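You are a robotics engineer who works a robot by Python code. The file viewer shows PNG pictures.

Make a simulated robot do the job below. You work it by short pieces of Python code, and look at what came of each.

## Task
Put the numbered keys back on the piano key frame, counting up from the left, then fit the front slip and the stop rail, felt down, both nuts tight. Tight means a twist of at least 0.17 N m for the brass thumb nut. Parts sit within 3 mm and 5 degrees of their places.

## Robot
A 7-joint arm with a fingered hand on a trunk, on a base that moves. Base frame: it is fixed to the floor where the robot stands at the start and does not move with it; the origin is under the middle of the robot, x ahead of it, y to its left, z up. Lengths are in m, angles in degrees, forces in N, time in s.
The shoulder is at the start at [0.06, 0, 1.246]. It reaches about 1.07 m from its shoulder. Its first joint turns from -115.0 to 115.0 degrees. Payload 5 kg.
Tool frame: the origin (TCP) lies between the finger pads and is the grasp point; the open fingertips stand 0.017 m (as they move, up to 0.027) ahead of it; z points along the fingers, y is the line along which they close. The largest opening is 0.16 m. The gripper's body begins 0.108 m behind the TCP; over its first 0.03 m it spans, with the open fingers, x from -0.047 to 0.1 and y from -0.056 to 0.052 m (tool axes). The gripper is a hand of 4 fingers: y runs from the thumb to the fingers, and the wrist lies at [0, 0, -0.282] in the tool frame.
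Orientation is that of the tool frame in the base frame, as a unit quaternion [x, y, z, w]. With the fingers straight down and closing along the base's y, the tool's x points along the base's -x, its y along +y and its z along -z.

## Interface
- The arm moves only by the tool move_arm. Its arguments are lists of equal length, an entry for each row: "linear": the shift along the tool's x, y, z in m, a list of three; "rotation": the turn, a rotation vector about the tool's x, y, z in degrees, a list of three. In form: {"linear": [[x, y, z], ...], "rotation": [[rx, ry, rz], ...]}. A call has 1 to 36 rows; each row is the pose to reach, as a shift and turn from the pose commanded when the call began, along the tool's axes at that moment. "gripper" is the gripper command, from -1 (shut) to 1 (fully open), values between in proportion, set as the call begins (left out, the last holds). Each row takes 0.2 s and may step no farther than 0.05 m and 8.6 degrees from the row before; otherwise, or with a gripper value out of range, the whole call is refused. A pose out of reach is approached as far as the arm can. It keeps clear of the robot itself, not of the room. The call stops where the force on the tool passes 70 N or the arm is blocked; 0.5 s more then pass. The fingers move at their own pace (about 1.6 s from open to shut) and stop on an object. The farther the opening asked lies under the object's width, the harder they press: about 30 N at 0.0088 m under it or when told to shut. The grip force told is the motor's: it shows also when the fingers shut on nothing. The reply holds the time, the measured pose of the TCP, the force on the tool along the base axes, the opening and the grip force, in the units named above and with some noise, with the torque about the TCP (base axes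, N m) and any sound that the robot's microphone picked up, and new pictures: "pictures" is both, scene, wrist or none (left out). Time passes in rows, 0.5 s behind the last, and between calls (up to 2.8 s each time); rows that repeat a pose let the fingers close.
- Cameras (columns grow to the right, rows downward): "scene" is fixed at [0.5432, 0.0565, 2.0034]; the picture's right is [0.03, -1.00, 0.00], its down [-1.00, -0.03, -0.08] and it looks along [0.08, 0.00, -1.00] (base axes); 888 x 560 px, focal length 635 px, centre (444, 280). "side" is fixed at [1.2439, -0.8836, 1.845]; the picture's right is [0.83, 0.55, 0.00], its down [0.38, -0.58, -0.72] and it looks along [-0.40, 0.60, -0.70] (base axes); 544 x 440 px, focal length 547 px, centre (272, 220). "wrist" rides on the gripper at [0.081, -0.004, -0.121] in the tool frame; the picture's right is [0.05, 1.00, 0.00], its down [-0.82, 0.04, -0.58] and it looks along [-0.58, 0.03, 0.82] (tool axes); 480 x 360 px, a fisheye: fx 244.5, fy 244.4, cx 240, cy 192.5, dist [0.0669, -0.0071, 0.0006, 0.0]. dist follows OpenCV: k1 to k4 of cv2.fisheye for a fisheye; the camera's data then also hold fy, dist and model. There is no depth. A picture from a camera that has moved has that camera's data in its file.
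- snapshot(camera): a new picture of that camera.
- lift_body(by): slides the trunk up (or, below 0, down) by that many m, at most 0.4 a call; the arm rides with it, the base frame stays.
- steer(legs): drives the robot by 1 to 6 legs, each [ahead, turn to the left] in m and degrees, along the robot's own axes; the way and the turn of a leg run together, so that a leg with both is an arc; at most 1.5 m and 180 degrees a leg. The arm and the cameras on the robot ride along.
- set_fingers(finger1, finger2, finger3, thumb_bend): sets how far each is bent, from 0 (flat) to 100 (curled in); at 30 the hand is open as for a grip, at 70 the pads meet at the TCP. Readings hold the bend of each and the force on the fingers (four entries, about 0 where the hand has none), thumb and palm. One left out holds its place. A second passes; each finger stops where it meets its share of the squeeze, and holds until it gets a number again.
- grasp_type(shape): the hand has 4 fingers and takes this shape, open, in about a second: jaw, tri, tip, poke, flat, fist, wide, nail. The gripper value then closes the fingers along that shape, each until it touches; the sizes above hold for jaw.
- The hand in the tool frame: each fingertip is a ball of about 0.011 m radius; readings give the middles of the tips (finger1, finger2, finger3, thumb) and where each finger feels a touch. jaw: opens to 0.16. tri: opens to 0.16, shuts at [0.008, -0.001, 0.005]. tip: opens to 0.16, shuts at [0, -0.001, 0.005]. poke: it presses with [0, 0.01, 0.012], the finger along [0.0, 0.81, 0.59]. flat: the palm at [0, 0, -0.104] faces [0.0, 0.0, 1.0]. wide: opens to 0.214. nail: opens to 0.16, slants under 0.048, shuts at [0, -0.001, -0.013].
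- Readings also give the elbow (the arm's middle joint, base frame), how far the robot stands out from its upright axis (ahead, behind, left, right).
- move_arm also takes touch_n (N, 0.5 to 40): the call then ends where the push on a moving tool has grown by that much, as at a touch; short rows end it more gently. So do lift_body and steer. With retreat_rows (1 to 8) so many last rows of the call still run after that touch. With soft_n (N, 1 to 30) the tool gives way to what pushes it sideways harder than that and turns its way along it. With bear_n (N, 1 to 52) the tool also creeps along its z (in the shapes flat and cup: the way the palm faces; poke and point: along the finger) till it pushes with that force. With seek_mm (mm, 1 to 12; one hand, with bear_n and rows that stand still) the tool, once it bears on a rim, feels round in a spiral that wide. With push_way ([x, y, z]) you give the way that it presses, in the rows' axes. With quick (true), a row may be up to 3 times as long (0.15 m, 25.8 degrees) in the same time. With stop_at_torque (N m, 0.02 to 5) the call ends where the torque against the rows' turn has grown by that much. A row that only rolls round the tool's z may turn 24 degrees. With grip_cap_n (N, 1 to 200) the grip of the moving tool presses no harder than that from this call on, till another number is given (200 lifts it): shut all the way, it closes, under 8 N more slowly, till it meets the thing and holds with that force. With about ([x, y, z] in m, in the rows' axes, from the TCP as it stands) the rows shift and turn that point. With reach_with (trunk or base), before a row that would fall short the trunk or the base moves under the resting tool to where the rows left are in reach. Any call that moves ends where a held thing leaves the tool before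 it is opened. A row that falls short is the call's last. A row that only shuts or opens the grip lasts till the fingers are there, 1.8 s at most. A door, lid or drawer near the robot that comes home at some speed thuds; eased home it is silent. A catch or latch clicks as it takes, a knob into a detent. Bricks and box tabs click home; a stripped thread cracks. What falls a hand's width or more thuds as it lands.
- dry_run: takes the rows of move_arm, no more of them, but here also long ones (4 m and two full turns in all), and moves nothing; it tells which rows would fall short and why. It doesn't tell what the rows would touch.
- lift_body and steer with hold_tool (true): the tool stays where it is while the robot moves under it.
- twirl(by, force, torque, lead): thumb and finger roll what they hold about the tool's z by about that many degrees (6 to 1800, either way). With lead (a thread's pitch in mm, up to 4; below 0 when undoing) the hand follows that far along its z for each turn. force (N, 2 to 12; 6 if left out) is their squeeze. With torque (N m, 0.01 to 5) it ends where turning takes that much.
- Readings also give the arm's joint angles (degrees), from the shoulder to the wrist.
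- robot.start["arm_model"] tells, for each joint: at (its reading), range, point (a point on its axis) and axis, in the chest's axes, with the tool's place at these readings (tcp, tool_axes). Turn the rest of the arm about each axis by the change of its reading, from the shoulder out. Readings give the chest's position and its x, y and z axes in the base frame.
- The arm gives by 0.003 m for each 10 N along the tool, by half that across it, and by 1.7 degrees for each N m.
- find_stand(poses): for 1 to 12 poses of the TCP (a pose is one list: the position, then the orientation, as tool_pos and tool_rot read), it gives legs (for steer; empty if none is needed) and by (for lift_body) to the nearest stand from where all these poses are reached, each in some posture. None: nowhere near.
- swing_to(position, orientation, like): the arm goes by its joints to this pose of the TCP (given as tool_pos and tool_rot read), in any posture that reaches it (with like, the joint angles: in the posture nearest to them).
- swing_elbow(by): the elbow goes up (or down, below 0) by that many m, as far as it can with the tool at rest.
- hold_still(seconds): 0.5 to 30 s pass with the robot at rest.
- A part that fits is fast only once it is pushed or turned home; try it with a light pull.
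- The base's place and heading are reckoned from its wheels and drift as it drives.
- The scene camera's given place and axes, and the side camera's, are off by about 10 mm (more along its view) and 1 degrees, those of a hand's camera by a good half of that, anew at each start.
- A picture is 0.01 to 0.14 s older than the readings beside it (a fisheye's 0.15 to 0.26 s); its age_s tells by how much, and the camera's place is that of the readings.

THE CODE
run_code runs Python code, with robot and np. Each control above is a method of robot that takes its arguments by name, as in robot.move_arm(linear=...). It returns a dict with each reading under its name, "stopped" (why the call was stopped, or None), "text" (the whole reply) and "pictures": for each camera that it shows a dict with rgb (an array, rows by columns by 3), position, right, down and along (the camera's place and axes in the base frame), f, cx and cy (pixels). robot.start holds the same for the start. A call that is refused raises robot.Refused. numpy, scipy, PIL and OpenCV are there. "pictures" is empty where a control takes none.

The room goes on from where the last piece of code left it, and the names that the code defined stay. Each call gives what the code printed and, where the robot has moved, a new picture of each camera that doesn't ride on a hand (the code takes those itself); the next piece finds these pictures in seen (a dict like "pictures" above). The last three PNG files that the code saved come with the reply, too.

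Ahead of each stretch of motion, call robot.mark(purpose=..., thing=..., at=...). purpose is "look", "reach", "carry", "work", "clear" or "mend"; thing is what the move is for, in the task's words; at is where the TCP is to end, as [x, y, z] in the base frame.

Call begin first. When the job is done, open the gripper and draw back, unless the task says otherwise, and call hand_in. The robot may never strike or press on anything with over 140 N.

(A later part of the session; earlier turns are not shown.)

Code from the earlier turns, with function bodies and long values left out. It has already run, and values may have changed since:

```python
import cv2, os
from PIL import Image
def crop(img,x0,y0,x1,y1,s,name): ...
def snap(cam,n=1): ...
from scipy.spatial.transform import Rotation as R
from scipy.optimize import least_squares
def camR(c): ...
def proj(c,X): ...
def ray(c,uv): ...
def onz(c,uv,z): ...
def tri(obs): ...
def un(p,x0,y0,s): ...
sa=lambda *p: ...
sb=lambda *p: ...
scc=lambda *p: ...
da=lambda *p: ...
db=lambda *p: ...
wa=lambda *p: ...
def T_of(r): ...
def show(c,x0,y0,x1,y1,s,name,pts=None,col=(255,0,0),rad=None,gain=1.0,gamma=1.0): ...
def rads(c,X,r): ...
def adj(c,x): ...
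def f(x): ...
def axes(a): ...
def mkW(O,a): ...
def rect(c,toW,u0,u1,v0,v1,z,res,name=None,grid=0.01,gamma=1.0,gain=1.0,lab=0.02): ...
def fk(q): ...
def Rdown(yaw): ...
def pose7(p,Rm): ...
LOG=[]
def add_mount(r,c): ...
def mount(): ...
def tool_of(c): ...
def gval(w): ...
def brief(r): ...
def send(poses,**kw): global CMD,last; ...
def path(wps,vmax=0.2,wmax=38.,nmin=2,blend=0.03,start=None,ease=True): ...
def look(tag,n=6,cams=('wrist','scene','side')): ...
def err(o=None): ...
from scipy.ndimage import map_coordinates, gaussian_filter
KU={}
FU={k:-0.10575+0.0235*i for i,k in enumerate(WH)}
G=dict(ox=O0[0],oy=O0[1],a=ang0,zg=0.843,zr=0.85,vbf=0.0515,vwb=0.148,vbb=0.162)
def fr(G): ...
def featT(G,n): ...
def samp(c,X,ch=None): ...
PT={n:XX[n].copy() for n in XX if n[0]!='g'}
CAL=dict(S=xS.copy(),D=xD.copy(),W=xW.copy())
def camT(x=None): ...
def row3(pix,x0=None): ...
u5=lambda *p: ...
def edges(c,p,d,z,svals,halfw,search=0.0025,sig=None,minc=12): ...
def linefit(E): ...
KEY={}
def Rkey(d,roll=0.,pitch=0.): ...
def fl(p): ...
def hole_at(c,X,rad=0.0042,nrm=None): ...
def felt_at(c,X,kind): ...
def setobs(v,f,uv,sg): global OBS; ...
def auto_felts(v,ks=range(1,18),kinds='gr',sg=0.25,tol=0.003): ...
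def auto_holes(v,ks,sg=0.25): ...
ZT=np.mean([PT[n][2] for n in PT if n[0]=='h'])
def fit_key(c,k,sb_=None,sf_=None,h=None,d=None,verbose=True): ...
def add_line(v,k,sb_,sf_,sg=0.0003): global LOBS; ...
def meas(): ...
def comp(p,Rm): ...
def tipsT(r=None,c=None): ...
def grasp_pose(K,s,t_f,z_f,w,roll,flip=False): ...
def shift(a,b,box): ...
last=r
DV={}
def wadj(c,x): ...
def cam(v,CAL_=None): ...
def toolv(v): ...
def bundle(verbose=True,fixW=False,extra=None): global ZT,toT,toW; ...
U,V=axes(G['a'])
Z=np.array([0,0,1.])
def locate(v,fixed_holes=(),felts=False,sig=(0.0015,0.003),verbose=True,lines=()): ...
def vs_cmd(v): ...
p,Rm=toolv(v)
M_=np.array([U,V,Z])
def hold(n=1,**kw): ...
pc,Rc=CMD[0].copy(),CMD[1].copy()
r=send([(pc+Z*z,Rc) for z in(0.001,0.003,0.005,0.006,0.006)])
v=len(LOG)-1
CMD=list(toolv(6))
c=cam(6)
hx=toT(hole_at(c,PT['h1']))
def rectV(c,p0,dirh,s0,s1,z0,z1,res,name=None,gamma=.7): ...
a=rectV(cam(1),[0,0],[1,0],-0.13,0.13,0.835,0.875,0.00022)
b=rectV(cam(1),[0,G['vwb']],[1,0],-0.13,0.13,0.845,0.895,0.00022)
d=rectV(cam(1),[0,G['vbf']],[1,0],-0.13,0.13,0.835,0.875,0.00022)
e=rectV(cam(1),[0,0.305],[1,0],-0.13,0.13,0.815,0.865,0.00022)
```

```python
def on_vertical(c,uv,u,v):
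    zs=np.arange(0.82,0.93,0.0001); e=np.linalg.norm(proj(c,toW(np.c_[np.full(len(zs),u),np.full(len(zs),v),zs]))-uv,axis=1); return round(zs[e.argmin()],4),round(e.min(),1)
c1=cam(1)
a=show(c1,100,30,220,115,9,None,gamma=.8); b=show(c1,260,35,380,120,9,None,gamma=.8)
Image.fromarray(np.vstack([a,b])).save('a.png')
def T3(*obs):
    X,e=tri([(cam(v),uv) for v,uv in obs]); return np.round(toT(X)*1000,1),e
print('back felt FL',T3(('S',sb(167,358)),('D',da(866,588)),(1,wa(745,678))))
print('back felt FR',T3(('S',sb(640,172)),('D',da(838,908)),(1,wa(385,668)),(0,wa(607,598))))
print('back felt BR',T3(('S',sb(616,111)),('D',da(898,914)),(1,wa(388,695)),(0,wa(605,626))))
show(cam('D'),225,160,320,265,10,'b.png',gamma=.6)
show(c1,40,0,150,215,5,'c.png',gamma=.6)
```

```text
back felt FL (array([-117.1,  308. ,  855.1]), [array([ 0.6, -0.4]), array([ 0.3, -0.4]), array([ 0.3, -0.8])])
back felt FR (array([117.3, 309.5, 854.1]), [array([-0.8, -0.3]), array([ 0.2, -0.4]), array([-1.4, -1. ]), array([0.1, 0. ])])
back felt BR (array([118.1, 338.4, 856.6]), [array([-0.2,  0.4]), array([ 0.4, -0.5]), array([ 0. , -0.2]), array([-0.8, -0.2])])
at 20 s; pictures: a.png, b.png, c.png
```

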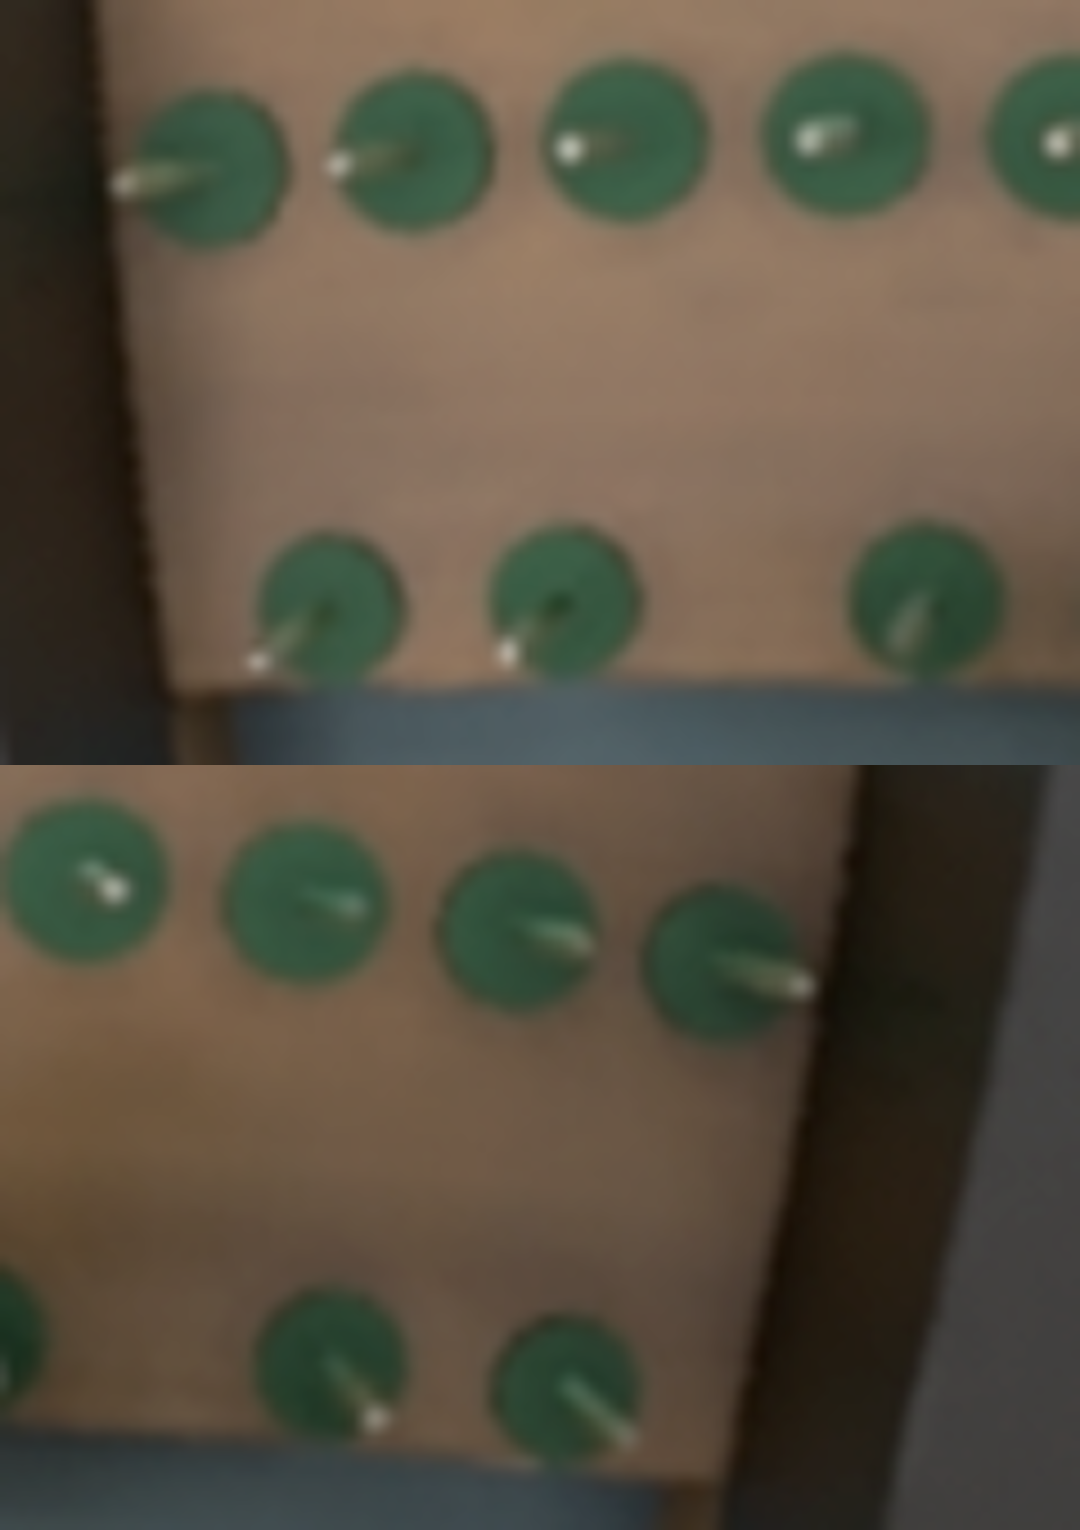

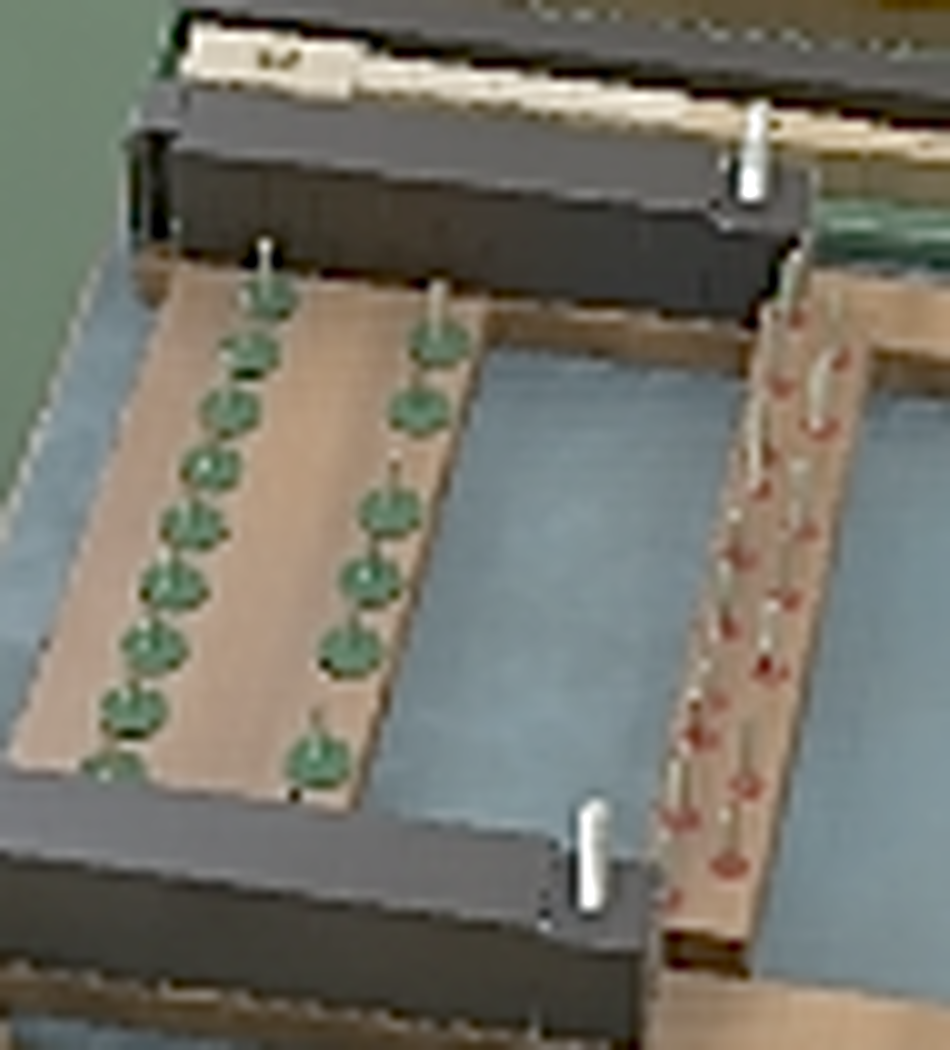

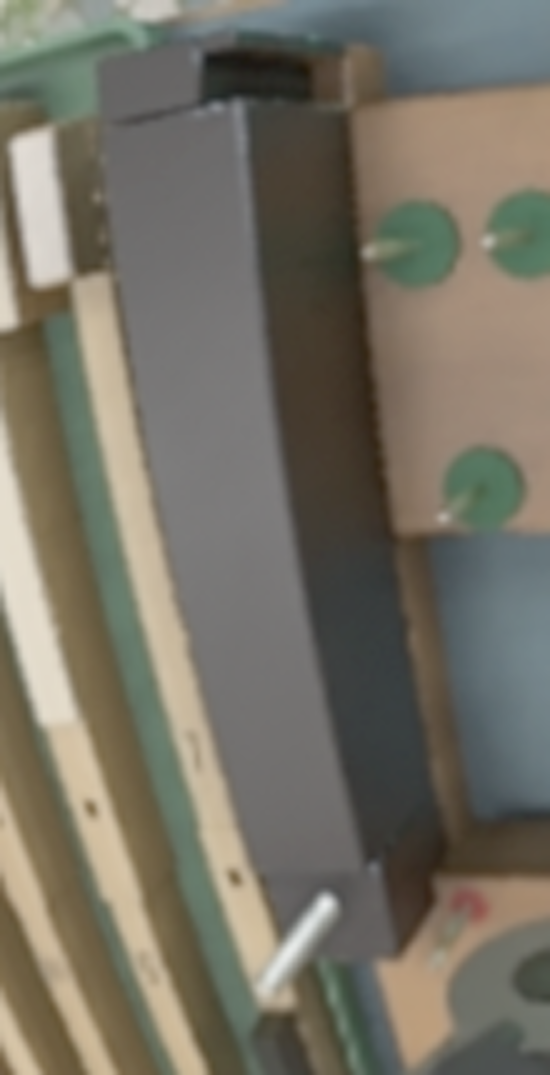

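```python
ua=lambda *p:un(p,100,30,9); ub=lambda x,y:un((x,y-765),260,35,9); ud=lambda *p:un(p,225,160,10); uc=lambda *p:un(p,40,0,5)
print('white front pins',on_vertical(c1,ua(120,185),FU[17],0),on_vertical(c1,ua(337,165),FU[15],0),on_vertical(c1,ub(803,987),FU[1],0),on_vertical(cam('D'),ud(265,243),FU[1],0))
print('black front pins',on_vertical(c1,ua(257,662),FU[16],G['vbf']),on_vertical(c1,ub(375,1417),FU[4],G['vbf']),on_vertical(cam('D'),ud(437,283),FU[2],G['vbf']))
print('balance',on_vertical(c1,u5(416,432),KU[10],G['vwb']),on_vertical(c1,u5(602,487),KU[7],G['vbb']))
print('R stud base',T3((1,uc(328,905)),('D',ud(591,903)),('S',sb(826,497))))
print('R stud top',T3((1,uc(266,990)),('D',ud(596,803)),('S',sb(839,484))))
print('L stud base',T3(('D',ud(752,196)),('S',sb(270,718))),'top',T3(('D',ud(757,106)),('S',sb(268,708))))
print('R cheek inner front top',T3((1,uc(243,103)),('S',sb(935,846))))
print('R cheek inner rear top',T3((1,uc(372,868)),('D',ud(555,836)),('S',sb(806,524))))
print('R seat inner rear',T3((1,uc(388,957)),('D',ud(648,866)),('S',sb(787,478))))
print('L cheek front inner top',T3(('D',ud(172,148)),(1,wa(943,82)),('S',sb(432,1047))))
```

```text
white front pins (np.float64(0.8664), np.float64(0.0)) (np.float64(0.8662), np.float64(0.1)) (np.float64(0.8667), np.float64(0.2)) (np.float64(0.8641), np.float64(0.1))
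black front pins (np.float64(0.8666), np.float64(0.2)) (np.float64(0.8655), np.float64(0.1)) (np.float64(0.8653), np.float64(0.1))
balance (np.float64(0.881), np.float64(0.3)) (np.float64(0.88), np.float64(0.1))
R stud base (array([134.6, 132.1, 877.4]), [array([ 0.1, -0.8]), array([ 0. , -0.2]), array([ 0.1, -0.5])])
R stud top (array([133.9, 131.8, 910.4]), [array([-0.3, -0.3]), array([-0.4,  0. ]), array([-0.5, -0.6])])
L stud base (array([-135.1,  131.5,  876.4]), [array([ 0.1, -0. ]), array([0. , 0.1])]) top (array([-133.8,  131.9,  909.1]), [array([ 0., -0.]), array([0., 0.])])
R cheek inner front top (array([116.8, -30. , 885.3]), [array([ 0.2, -1.9]), array([-0.2, -0.9])])
R cheek inner rear top (array([119.5, 121.5, 881.8]), [array([-0.4,  0.7]), array([0.3, 0.2]), array([-0. ,  0.8])])
R seat inner rear (array([121.7, 144.9, 879.2]), [array([ 0.3, -0.4]), array([ 0.5, -0.2]), array([0.6, 0.2])])
L cheek front inner top (array([-122.2,  -29.3,  879.8]), [array([-0.1,  0.1]), array([ 0.7, -1.2]), array([-0.3, -0.7])])
at 20 s; pictures: none, as the robot has not moved
```

```python
o=look('after slip',n=6); v=len(LOG)-1; locate(v,[3,8,16,17,4,12]); print(vs_cmd(v)); c=cam(v)
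hx=toT(hole_at(c,PT['h1'])); K1=fit_key(c,1,sb_=np.r_[np.arange(0.12,0.16,0.008)],sf_=[-0.016,-0.01,0.01,0.02],h=hx)
K8=fit_key(c,8,sb_=np.r_[np.arange(0.15,0.165,0.008)],sf_=[-0.016,-0.01,0.01,0.02])
rect(c,toW,-0.34,-0.19,0.09,0.33,ZT,0.00022,'a.png',gamma=.7)
```

```text
view 7 ['h3', 'h8', 'h16', 'h17', 'h4', 'h12'] rms px 0.10 corr mm [-1.2 -0.9  0.2] deg [-0.01 -0.    0.13]
true-cmd mm [-0.  0. -0.] deg [-0.  0.  0.]
1 [-278.8  129.   845.7] yaw 0.57 w [np.float64(10.9), np.float64(13.0)] rms 0.22 n 10
8 [-307.2  128.7  845.6] yaw -0.86 w [np.float64(8.9), np.float64(12.4)] rms 0.53 n 6
at 20 s; pictures: a.png
```

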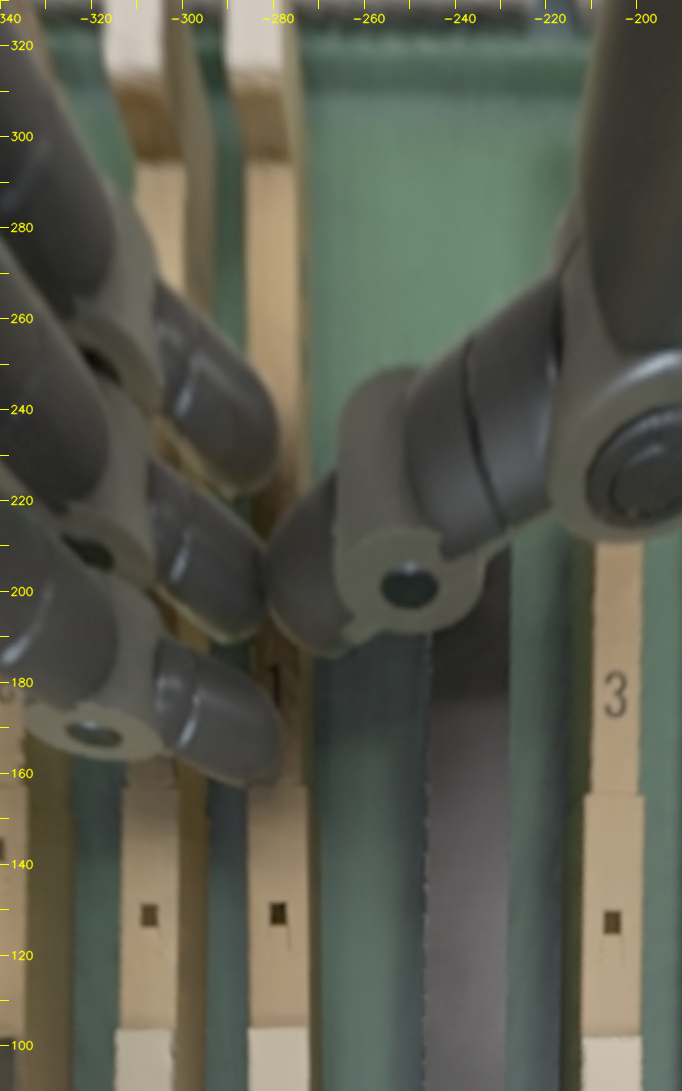

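```python
pg,Rg=grasp_pose(K1,0.064,0.0133,0.0066,0.009,-10)
robot.mark(purpose='mend',thing='key 1',at=fl(pg))
r=send(path([(CMD[0]+Z*0.001,CMD[1]),(pg+Z*0.002,Rg),(pg,Rg)],vmax=0.01,wmax=10,blend=0.001),gripper=gval(0.009)); print(brief(r),r['fingertips'],r.get('touch'),r['bend'])
r=robot.set_fingers(finger1=65,finger2=65,finger3=65); last=r; print(brief(r),r['fingertips'],r.get('touch'),r['bend'])
o=look('shove 8',n=6); v=len(LOG)-1; locate(v,[3,16,17,4,12]); print(vs_cmd(v)); c=cam(v)
p,Rm=toolv(v); print(np.round(toT(np.array(last['fingertips'])@Rm.T+p)*1000,1))
rect(c,toW,-0.36,-0.19,0.09,0.33,ZT,0.00022,'a.png',gamma=.7)
```

```text
t=21.8 stop=None F=[0.2, 0.9, -0.2] T=[0.0, 0.0, 0.05] w=0.0087 gf=0.1 ff=[0.1, 0.3, 0.2, 0.0, 0.1, 0.1] [[0.0298, 0.0148, 0.0055], [0.0, 0.0148, 0.0058], [-0.0295, 0.0148, 0.0061], [0.0003, -0.0164, 0.0042]] None [68.0, 68.0, 68.0, 68.0]
t=22.6 stop=None F=[-1.3, -0.1, 0.8] T=[0.01, -0.01, -0.04] w=0.0327 gf=0.5 ff=[0.1, 0.0, 0.2, 0.1, 0.1, 0.0] [[0.0301, 0.0199, 0.0065], [0.0003, 0.02, 0.0049], [-0.0299, 0.0201, 0.0058], [0.0003, -0.0164, 0.0042]] None [65.0, 65.0, 65.0, 68.0]
view 8 ['h3', 'h16', 'h17', 'h4', 'h12'] rms px 0.06 corr mm [ 0.3 -0.8 -0.5] deg [-0.03 -0.08  0.09]
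true-cmd mm [-0.2  0.6  0.1] deg [ 0.12  0.03 -0.25]
[[-297.4  163.4  852.5]
 [-297.4  193.2  854.1]
 [-297.8  223.4  853.3]
 [-261.4  193.4  848.5]]
at 23 s; pictures: scene, side, a.png
```

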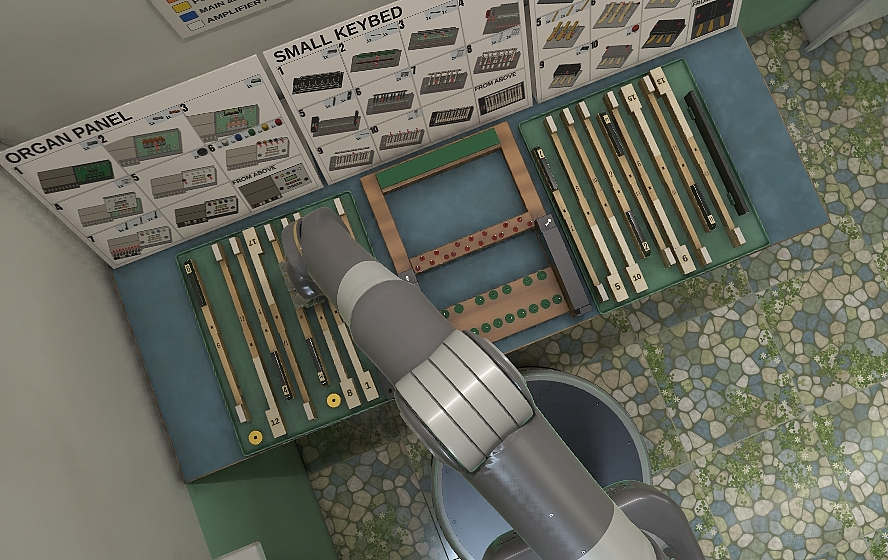

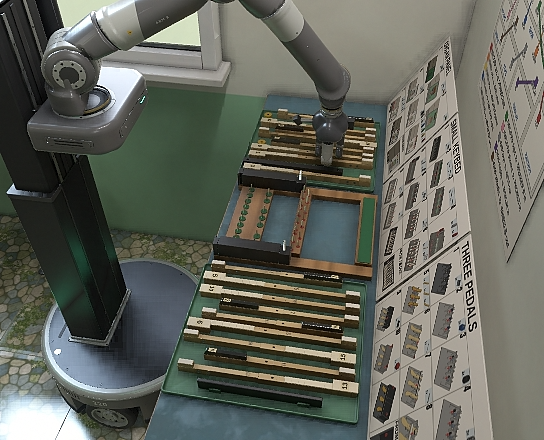

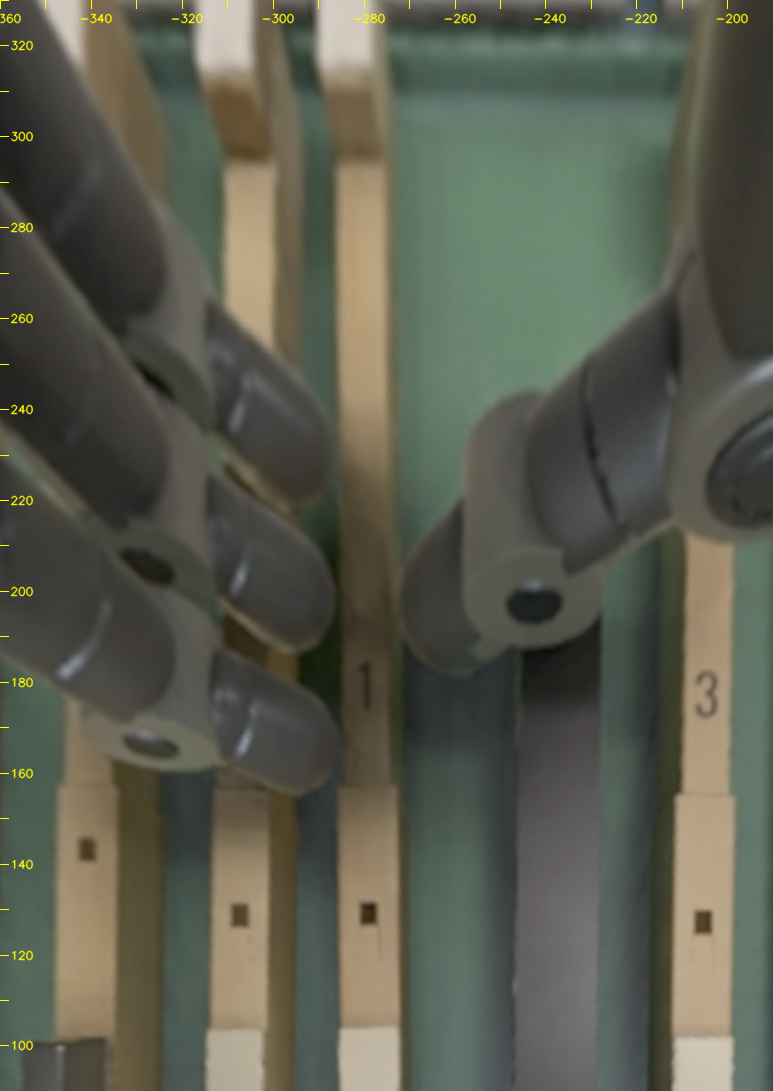

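```python
pc,Rc=CMD[0].copy(),CMD[1].copy()
r=send([(pc-Z*z,Rc) for z in(0.0008,0.0022,0.0031)],gripper=gval(0.009)); print(brief(r),r['fingertips'],r.get('touch'),r['bend'])
r=robot.set_fingers(finger1=64.5,finger2=64.5,finger3=64.5); last=r; print(brief(r),r['fingertips'],r.get('touch'),r['bend'])
o=look('shove 8',n=6); v=len(LOG)-1; locate(v,[3,16,17,4,12]); print(vs_cmd(v)); c=cam(v)
p,Rm=toolv(v); print(np.round(toT(np.array(last['fingertips'])@Rm.T+p)*1000,1))
rect(c,toW,-0.36,-0.19,0.09,0.33,ZT,0.00022,'a.png',gamma=.7)
```

```text
t=23.7 stop=None F=[-0.5, 0.3, 0.2] T=[-0.02, 0.01, -0.01] w=0.0099 gf=0.1 ff=[0.2, 0.3, 0.0, 0.1, 0.3, 0.0] [[0.0306, 0.0153, 0.0054], [0.0001, 0.0148, 0.0051], [-0.0303, 0.016, 0.0057], [0.0003, -0.0164, 0.0042]] [None, None, None, [-0.0006, -0.0313, 0.0047]] [68.0, 68.0, 68.0, 67.0]
t=24.7 stop=None F=[-0.1, 0.1, 0.6] T=[-0.01, 0.0, -0.01] w=0.0346 gf=0.5 ff=[0.3, 0.0, 0.1, 0.1, 0.4, 0.0] [[0.0295, 0.0221, 0.0058], [0.0004, 0.0224, 0.0054], [-0.03, 0.0219, 0.006], [0.0003, -0.0164, 0.0042]] [None, None, None, [-0.0001, -0.031, 0.005]] [64.0, 64.0, 64.0, 67.0]
view 9 ['h3', 'h16', 'h17', 'h4', 'h12'] rms px 0.09 corr mm [-0.6  0.2  1.1] deg [0.01 0.04 0.1 ]
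true-cmd mm [0.6 0.4 1. ] deg [ 0.06  0.01 -0.25]
[[-298.6  163.8  851.3]
 [-299.   192.9  851.8]
 [-298.8  223.3  851.1]
 [-260.6  193.2  846.2]]
at 25 s; pictures: scene, side, a.png
```

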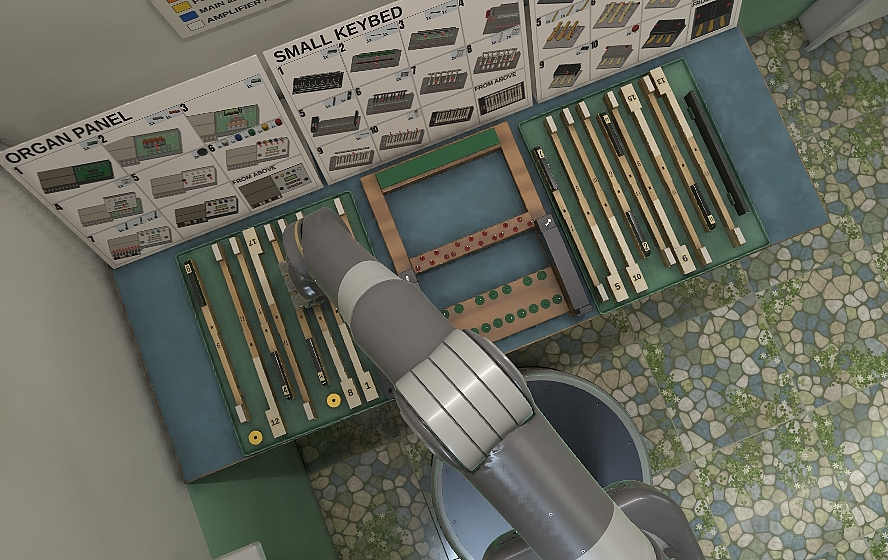

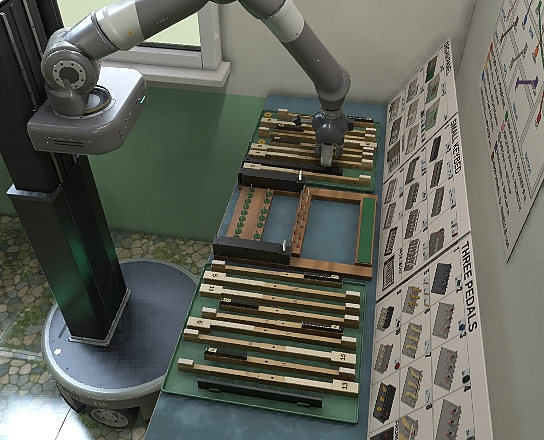

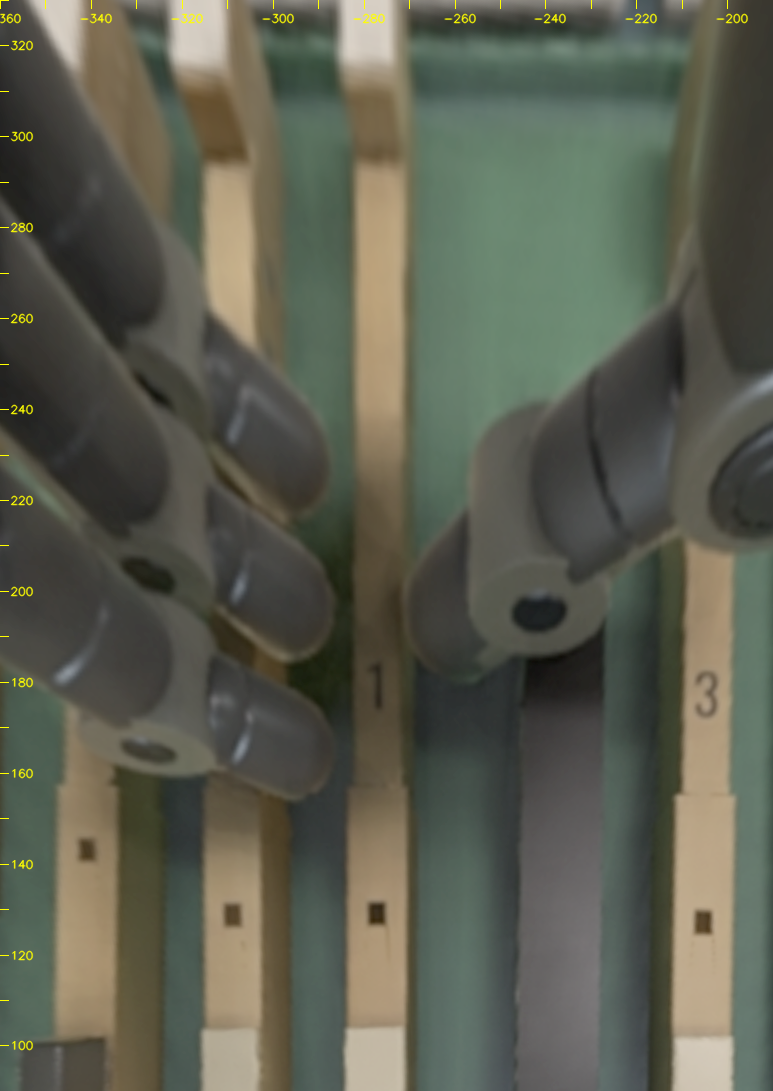

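```python
r=robot.set_fingers(finger1=61.7,finger2=61.7,finger3=61.7,thumb_bend=65); last=r; print(brief(r),r['fingertips'],r.get('touch'),r['bend'])
o=look('spread',n=6); v=len(LOG)-1; locate(v,[3,16,17,4,12]); print(vs_cmd(v)); c=cam(v)
p,Rm=toolv(v); print(np.round(toT(np.array(last['fingertips'])@Rm.T+p)*1000,1))
hx=toT(hole_at(c,PT['h1'])); K1=fit_key(c,1,sb_=np.arange(0.085,0.16,0.008),sf_=[-0.016,-0.01,0.01,0.02],h=hx)
rect(c,toW,-0.36,-0.19,0.09,0.33,ZT,0.00022,'a.png',gamma=.7)
```

```text
t=25.9 stop=None F=[0.0, -0.8, 0.0] T=[0.01, 0.03, 0.0] w=0.0436 gf=0.7 ff=[0.8, 0.1, 0.0, 0.1, 0.0, 0.0] [[0.0304, 0.0291, 0.0073], [-0.0001, 0.0277, 0.006], [-0.0293, 0.0281, 0.0066], [0.0003, -0.0205, 0.0039]] [[0.0344, 0.0328, 0.0151], None, None, None] [61.0, 61.0, 61.0, 65.0]
view 10 ['h3', 'h16', 'h17', 'h4', 'h12'] rms px 0.10 corr mm [-0.8  0.1  1.1] deg [-0.   -0.01  0.1 ]
true-cmd mm [0.6 0.3 0.9] deg [ 0.02 -0.01 -0.23]
[[-305.8  162.8  851.1]
 [-304.4  193.3  852.1]
 [-305.1  222.5  851.6]
 [-256.5  193.2  845.8]]
1 [-277.1  129.1  845.7] yaw -0.26 w [np.float64(10.6), np.float64(13.0)] rms 0.04 n 13
at 26 s; pictures: scene, side, a.png
```

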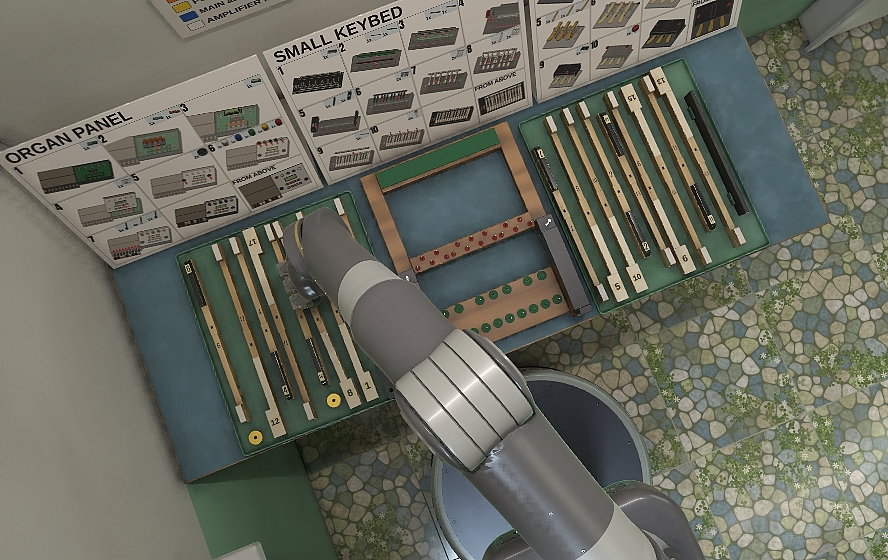

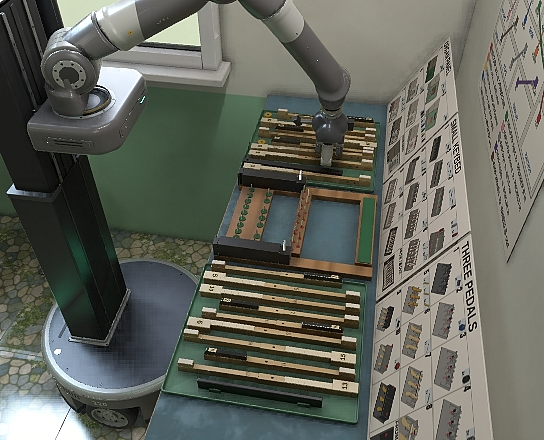

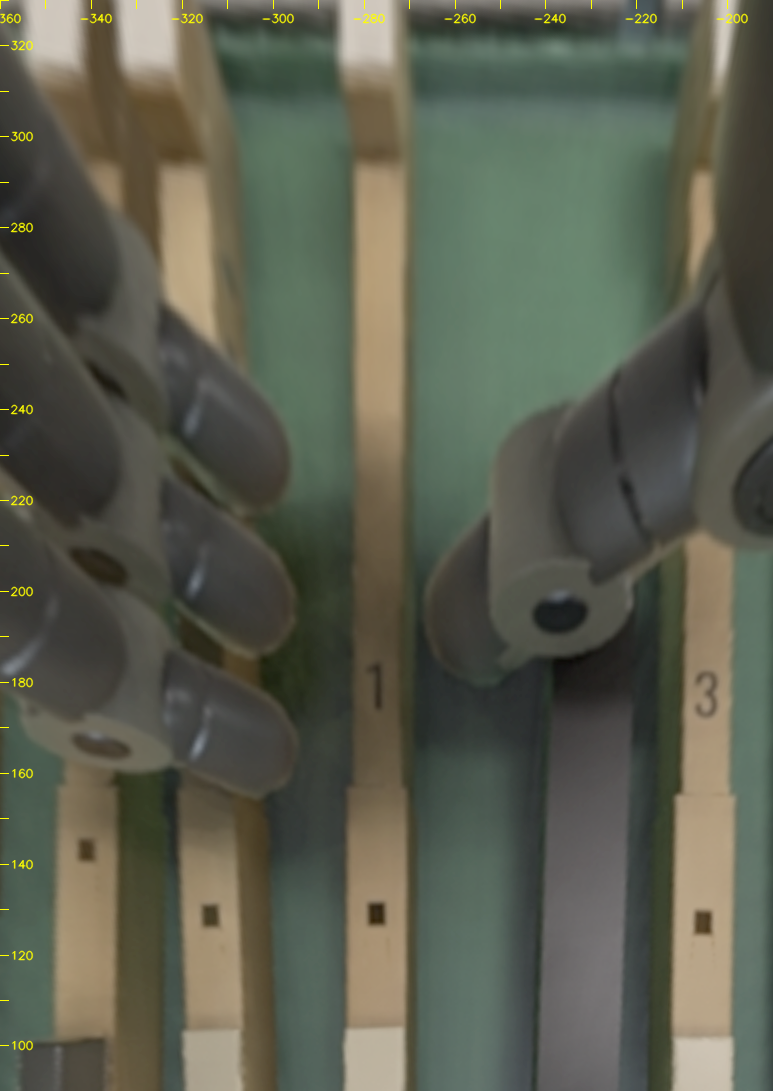

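```python
CMD=list(toolv(v)); V_PRE=v
pg,Rg=grasp_pose(K1,0.064,0.0169,-0.0052,0.013,-3.3)
robot.mark(purpose='reach',thing='key 1',at=fl(pg))
r=send(path([(pg+Z*0.008,Rg),(pg,Rg)],vmax=0.02,wmax=20,blend=0.002)+[(pg,Rg)],gripper=gval(0.013)); print(brief(r),r['fingertips'],r.get('touch'))
o=look('around key 1',n=4,cams=('wrist',)); v=len(LOG)-1; locate(v,[3,16,17,4,12]); print(vs_cmd(v)); c=cam(v)
p,Rm=toolv(v); print(np.round(toT(np.array(last['fingertips'])@Rm.T+p)*1000,1))
hx=toT(hole_at(c,PT['h1'])); K1b=fit_key(c,1,sb_=np.arange(0.12,0.16,0.008),sf_=[-0.016,-0.01,0.01,0.02],h=hx)
a=show(c,160,30,320,310,4,None,gamma=.7)
if max(r['finger forces'])<2:
    r=hold(2,gripper=-1,grip_cap_n=15); print(brief(r),r['fingertips'],r.get('touch'))
    o=look('closed on key 1',n=4,cams=('wrist',)); v=len(LOG)-1; locate(v,[3,16,17,4,12]); print(vs_cmd(v))
    b=show(cam(v),160,30,320,310,4,None,gamma=.7); a=np.hstack([a,b])
Image.fromarray(a).save('a.png')
```

```text
t=27.5 stop=None F=[0.0, 0.4, 1.2] T=[0.03, 0.04, 0.0] w=0.0138 gf=0.1 ff=[0.4, 0.1, 0.1, 0.0, 0.0, 0.1] [[0.0293, 0.0166, 0.0059], [-0.0007, 0.0174, 0.0058], [-0.0308, 0.0167, 0.0069], [0.0003, -0.0181, 0.0043]] [[0.0303, 0.0339, 0.0034], None, None, None]
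view 11 ['h3', 'h16', 'h17', 'h4', 'h12'] rms px 0.05 corr mm [-1.9 -0.4  1. ] deg [-0.01  0.02 -0.08]
true-cmd mm [-0.5 -0.2 -0.7] deg [-0.07 -0.17  0.11]
[[-293.6  163.6  839.6]
 [-294.3  193.6  839.7]
 [-293.6  223.7  838.6]
 [-258.8  192.5  839.3]]
1 [-277.1  129.1  845.7] yaw -0.24 w [np.float64(10.6), np.float64(12.9)] rms 0.07 n 10
t=28.6 stop=None F=[0.0, -0.1, 0.1] T=[-0.02, 0.01, 0.0] w=0.0063 gf=14.8 ff=[4.8, 4.3, 4.4, 0.0, 13.6, 0.0] [[0.0303, 0.0129, 0.0062], [0.0005, 0.0131, 0.0066], [-0.0298, 0.0128, 0.0062], [0.0001, -0.0166, 0.0038]] [[0.0304, 0.0035, 0.0061], [0.0006, 0.0047, 0.0065], [-0.0296, 0.0048, 0.0055], [0.0001, -0.0065, 0.0048]]
view 12 ['h3', 'h16', 'h17', 'h4', 'h12'] rms px 0.10 corr mm [-1.4  0.   0.5] deg [-0.    0.04 -0.06]
true-cmd mm [-0.3  0.2 -1.4] deg [-0.05 -0.19  0.1 ]
at 29 s; pictures: scene, side, a.png
```

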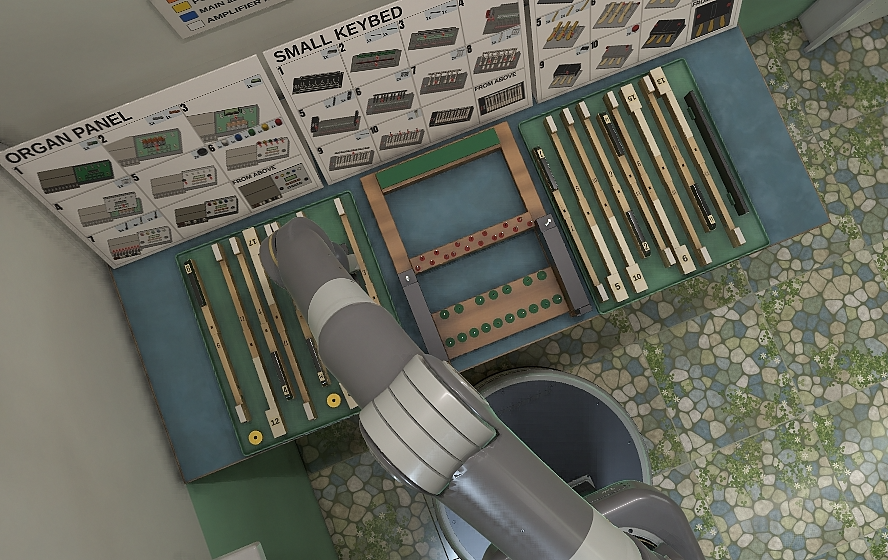

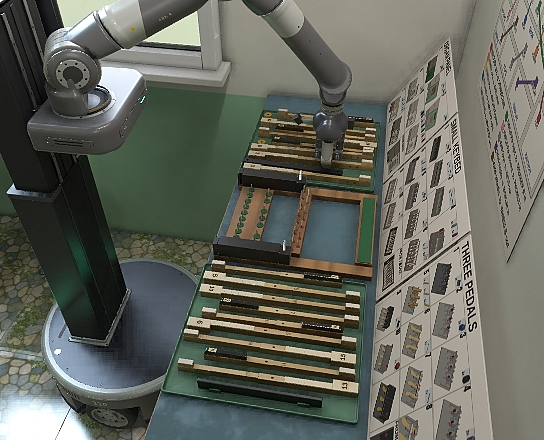

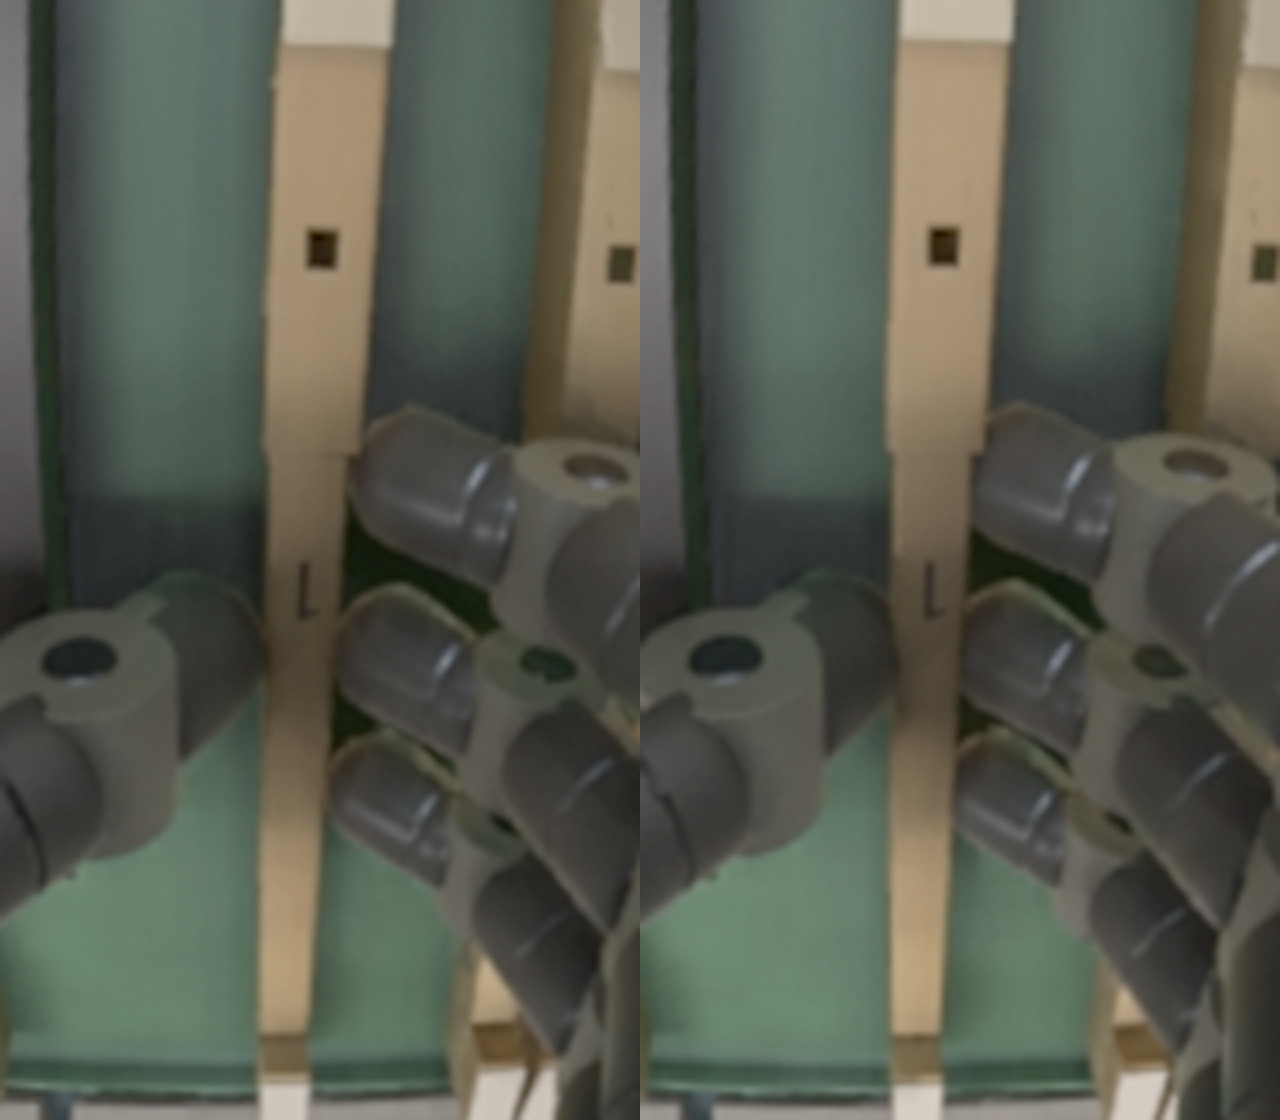

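```python
# key frame: origin = balance hole on the wood's top, columns: s (to the back), t (to the left), up
def keyframe(K):
    U,V=axes(G['a']); s=U*K['d'][0]+V*K['d'][1]; return toW(K['h']),np.array([s,np.cross(Z,s),Z]).T
def kpt(F,q): return F[0]+np.asarray(q,float)@F[1].T
def edge_s(c,F,s0,z,ts,ch,pol,search=0.005):
    ss=np.arange(s0-search-0.002,s0+search+0.002,0.0001)
    Q=np.array([[s_,t_,z] for t_ in ts for s_ in ss]); v,ok=samp(c,kpt(F,Q))
    if not ok.all(): return None
    pr=np.log(v[:,ch].reshape(len(ts),-1).mean(0)+5)
    px=np.linalg.norm(np.diff(proj(c,kpt(F,[[s0,0,z],[s0+0.001,0,z]])),axis=0))
    g=pol*np.gradient(gaussian_filter(pr,5/px,mode='nearest')); gg=np.where(np.abs(ss-s0)<search,g,-1e9); i=gg.argmax()
    w=np.clip(g-0.5*g[i],0,None)*(np.abs(ss-ss[i])<0.003/px)
    if g[i]<=0: return None
    return (w*ss).sum()/w.sum(),g[i]*10/px
def edge_t(c,F,s0,z,hw,search=0.002,ch=0,pol=1):
    ts=np.arange(-hw-search-0.002,hw+search+0.002,0.0001); Q=np.array([[s_,t_,z] for s_ in s0+np.linspace(-.003,.003,7) for t_ in ts]); v,ok=samp(c,kpt(F,Q))
    if not ok.all(): return None
    gr=pol*np.gradient(gaussian_filter(v[:,ch].reshape(7,-1).mean(0),4,mode='nearest'))*10; e=[]
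    for sgn in(-1,1):
        gg=np.where(np.abs(ts-sgn*hw)<search,-sgn*gr,-1e9); i=gg.argmax(); w=np.clip(-sgn*gr-0.5*gg[i],0,None)*(np.abs(ts-ts[i])<0.002)
        if gg[i]<6: return None
        e.append((w*ts).sum()/w.sum())
    return (e[0]+e[1])/2,e[1]-e[0]
def hole_k(c,F):
    a=np.arange(-0.0044,0.00441,0.0002); b=np.arange(-0.006,0.00601,0.0002); A,B=np.meshgrid(a,b); q=np.zeros(3)
    for it in range(4):
        v,ok=samp(c,kpt(F,q+np.c_[B.ravel(),A.ravel(),np.zeros(A.size)]))
        if not ok.all(): return None
        I=v[:,0].reshape(A.shape); m=(np.abs(A)<0.0038)&(np.abs(B)<0.005); bg=np.percentile(I[m],80); lo=I[m].min()
        if bg-lo<18: return None
        w=np.clip(bg-I-0.3*(bg-lo),0,0.35*(bg-lo))*m; q=q+np.array([(w*B).sum(),(w*A).sum(),0])/w.sum()
    return q
def hwf(k): return 0.00655 if (k<6 or k>12) else 0.0062
def spec_white(k):
    return dict(L=[(s_,0,hwf(k)) for s_ in(-0.019,-0.012,0.008,0.014,0.02)]+[(s_,0,0.0052) for s_ in np.arange(0.115,0.161,0.009)],
      S={'cover':[-0.025,0.002,np.linspace(-.004,.004,5),2,-1],'step':[0.028,0,[-0.0059,0.0059],0,-1],'block':[0.166,0,np.linspace(-.003,.003,5),0,-1]},hole=True)
def kobs(c,F,spec):
    O=[]  # (kind, model point, pixel, sigma)
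    for s_,z,hw in spec['L']:
        e=edge_t(c,F,s_,z,hw)
        if e and abs(e[1]-2*hw)<0.0012: O.append(('t',np.array([s_,0,z]),proj(c,kpt(F,[s_,e[0],z]))[0],.25))
    for n,(s_,z,ts,ch,pol) in spec['S'].items():
        e=edge_s(c,F,s_,z,ts,ch,pol)
        if e and e[1]>0.012: O.append((n,np.array([s_,0,z]),proj(c,kpt(F,[e[0],0,z]))[0],.25))
    if spec['hole']:
        q=hole_k(c,F)
        if q is not None: O.append(('hole',np.zeros(3),proj(c,kpt(F,q))[0],.15))
    return O
def fitkey(c,F0,spec,sig=(.005,.005,.002,.05,.05),piv=0.06,verbose=True):
    """key pose: shifts s,t,up; pitch, yaw (about the grip); roll is kept"""
    def mk(x):
        Rn=F0[1]@R.from_rotvec([0,x[3],x[4]]).as_matrix(); return kpt(F0,[piv,0,0])+F0[1]@x[:3]-Rn[:,0]*piv,Rn
    x=np.zeros(5)
    for it in range(3):
        O=kobs(c,mk(x),spec)
        def f(x):
            F=mk(x); r=[]
            for kind,q,uv,sg in O:
                P3=proj(c,kpt(F,[q,q+[0.001,0,0],q+[0,0.001,0]])); e=P3[0]-uv
                if kind=='hole': r+=list(e/sg)
                else:
                    dd=P3[1]-P3[0] if kind=='t' else P3[2]-P3[0]; r.append((e[0]*dd[1]-e[1]*dd[0])/np.linalg.norm(dd)/sg)
            return np.r_[r,x/np.array(sig)]
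        s=least_squares(f,x,loss='soft_l1',x_scale=0.001); x=s.x
    if verbose: print('key fit: ds,dt,dz mm',np.round(x[:3]*1000,2),'pitch(nose up),yaw deg',np.round(np.degrees(x[3:]),2),'obs',[o[0] for o in O if o[0]!='t'],sum(o[0]=='t' for o in O),'rms %.2f'%np.sqrt((s.fun[:-5]**2).mean()))
    return mk(x)
def calib_spec(c,F,spec):
    for n,p in spec['S'].items():
        e=edge_s(c,F,*p)
        if e: print(' ',n,'%.2f -> %.2f (%.3f)'%(p[0]*1000,e[0]*1000,e[1]),end=''); p[0]=e[0]
    print(); return spec
def rel(T,F): return T[1].T@(F[0]-T[0]),T[1].T@F[1]
def app(T,H): return T[0]+T[1]@H[0],T[1]@H[1]
F1=keyframe(K1b); SP=calib_spec(cam(11),F1,spec_white(1))
F1=fitkey(cam(12),F1,SP); H0=rel(toolv(12),F1); print(H0)
robot.mark(purpose='carry',thing='key 1',at=fl(toW([KU[1],0.21,0.875])))
pc,Rc=CMD[0].copy(),CMD[1].copy()
r=send([(pc+Z*z,Rc) for z in(0.001,0.004,0.009,0.014,0.017,0.018)]); print(brief(r),r['fingertips'],r.get('touch'))
o=look('key 1 lifted',n=4); v=len(LOG)-1; locate(v,[3,16,17,4,12]); print(vs_cmd(v))
F=fitkey(cam(v),app(toolv(v),H0),SP); H1=rel(toolv(v),F)
show(cam(v),140,0,340,320,3.5,'a.png',gamma=.7)
```

```text
cover -25.00 -> -25.02 (0.200)  step 28.00 -> 28.08 (0.198)  block 166.00 -> 165.06 (0.242)
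key fit: ds,dt,dz mm [-0.12 -2.43  0.18] pitch(nose up),yaw deg [0.14 0.22] obs ['cover', 'step', 'block', 'hole'] 11 rms 0.28
(array([ 0.0643, -0.002 , -0.0022]), array([[-1.    ,  0.0025, -0.0016],
       [ 0.0024,  0.9985,  0.0543],
       [ 0.0017,  0.0543, -0.9985]]))
t=30.3 stop=None F=[-0.1, 0.6, -0.3] T=[-0.02, -0.02, -0.04] w=0.0063 gf=15.3 ff=[4.9, 4.4, 4.7, 0.0, 13.7, 0.0] [[0.0303, 0.0129, 0.0062], [0.0005, 0.0131, 0.0066], [-0.0298, 0.0128, 0.0062], [0.0001, -0.0166, 0.0038]] [[0.0307, 0.0043, 0.0058], [0.0004, 0.0036, 0.0063], [-0.0301, 0.0044, 0.0062], [-0.0007, -0.0062, 0.0053]]
view 13 ['h3', 'h16', 'h17', 'h4', 'h12'] rms px 0.08 corr mm [ 0.4 -0.6  0.6] deg [-0.02 -0.09  0.1 ]
true-cmd mm [ 0.1 -0.8 -2.3] deg [ 0.1  -0.13  0.14]
key fit: ds,dt,dz mm [ 0.13  0.2  -0.01] pitch(nose up),yaw deg [-0.44  0.16] obs ['cover', 'step', 'block', 'hole'] 11 rms 0.39
at 30 s; pictures: scene, side, a.png
```

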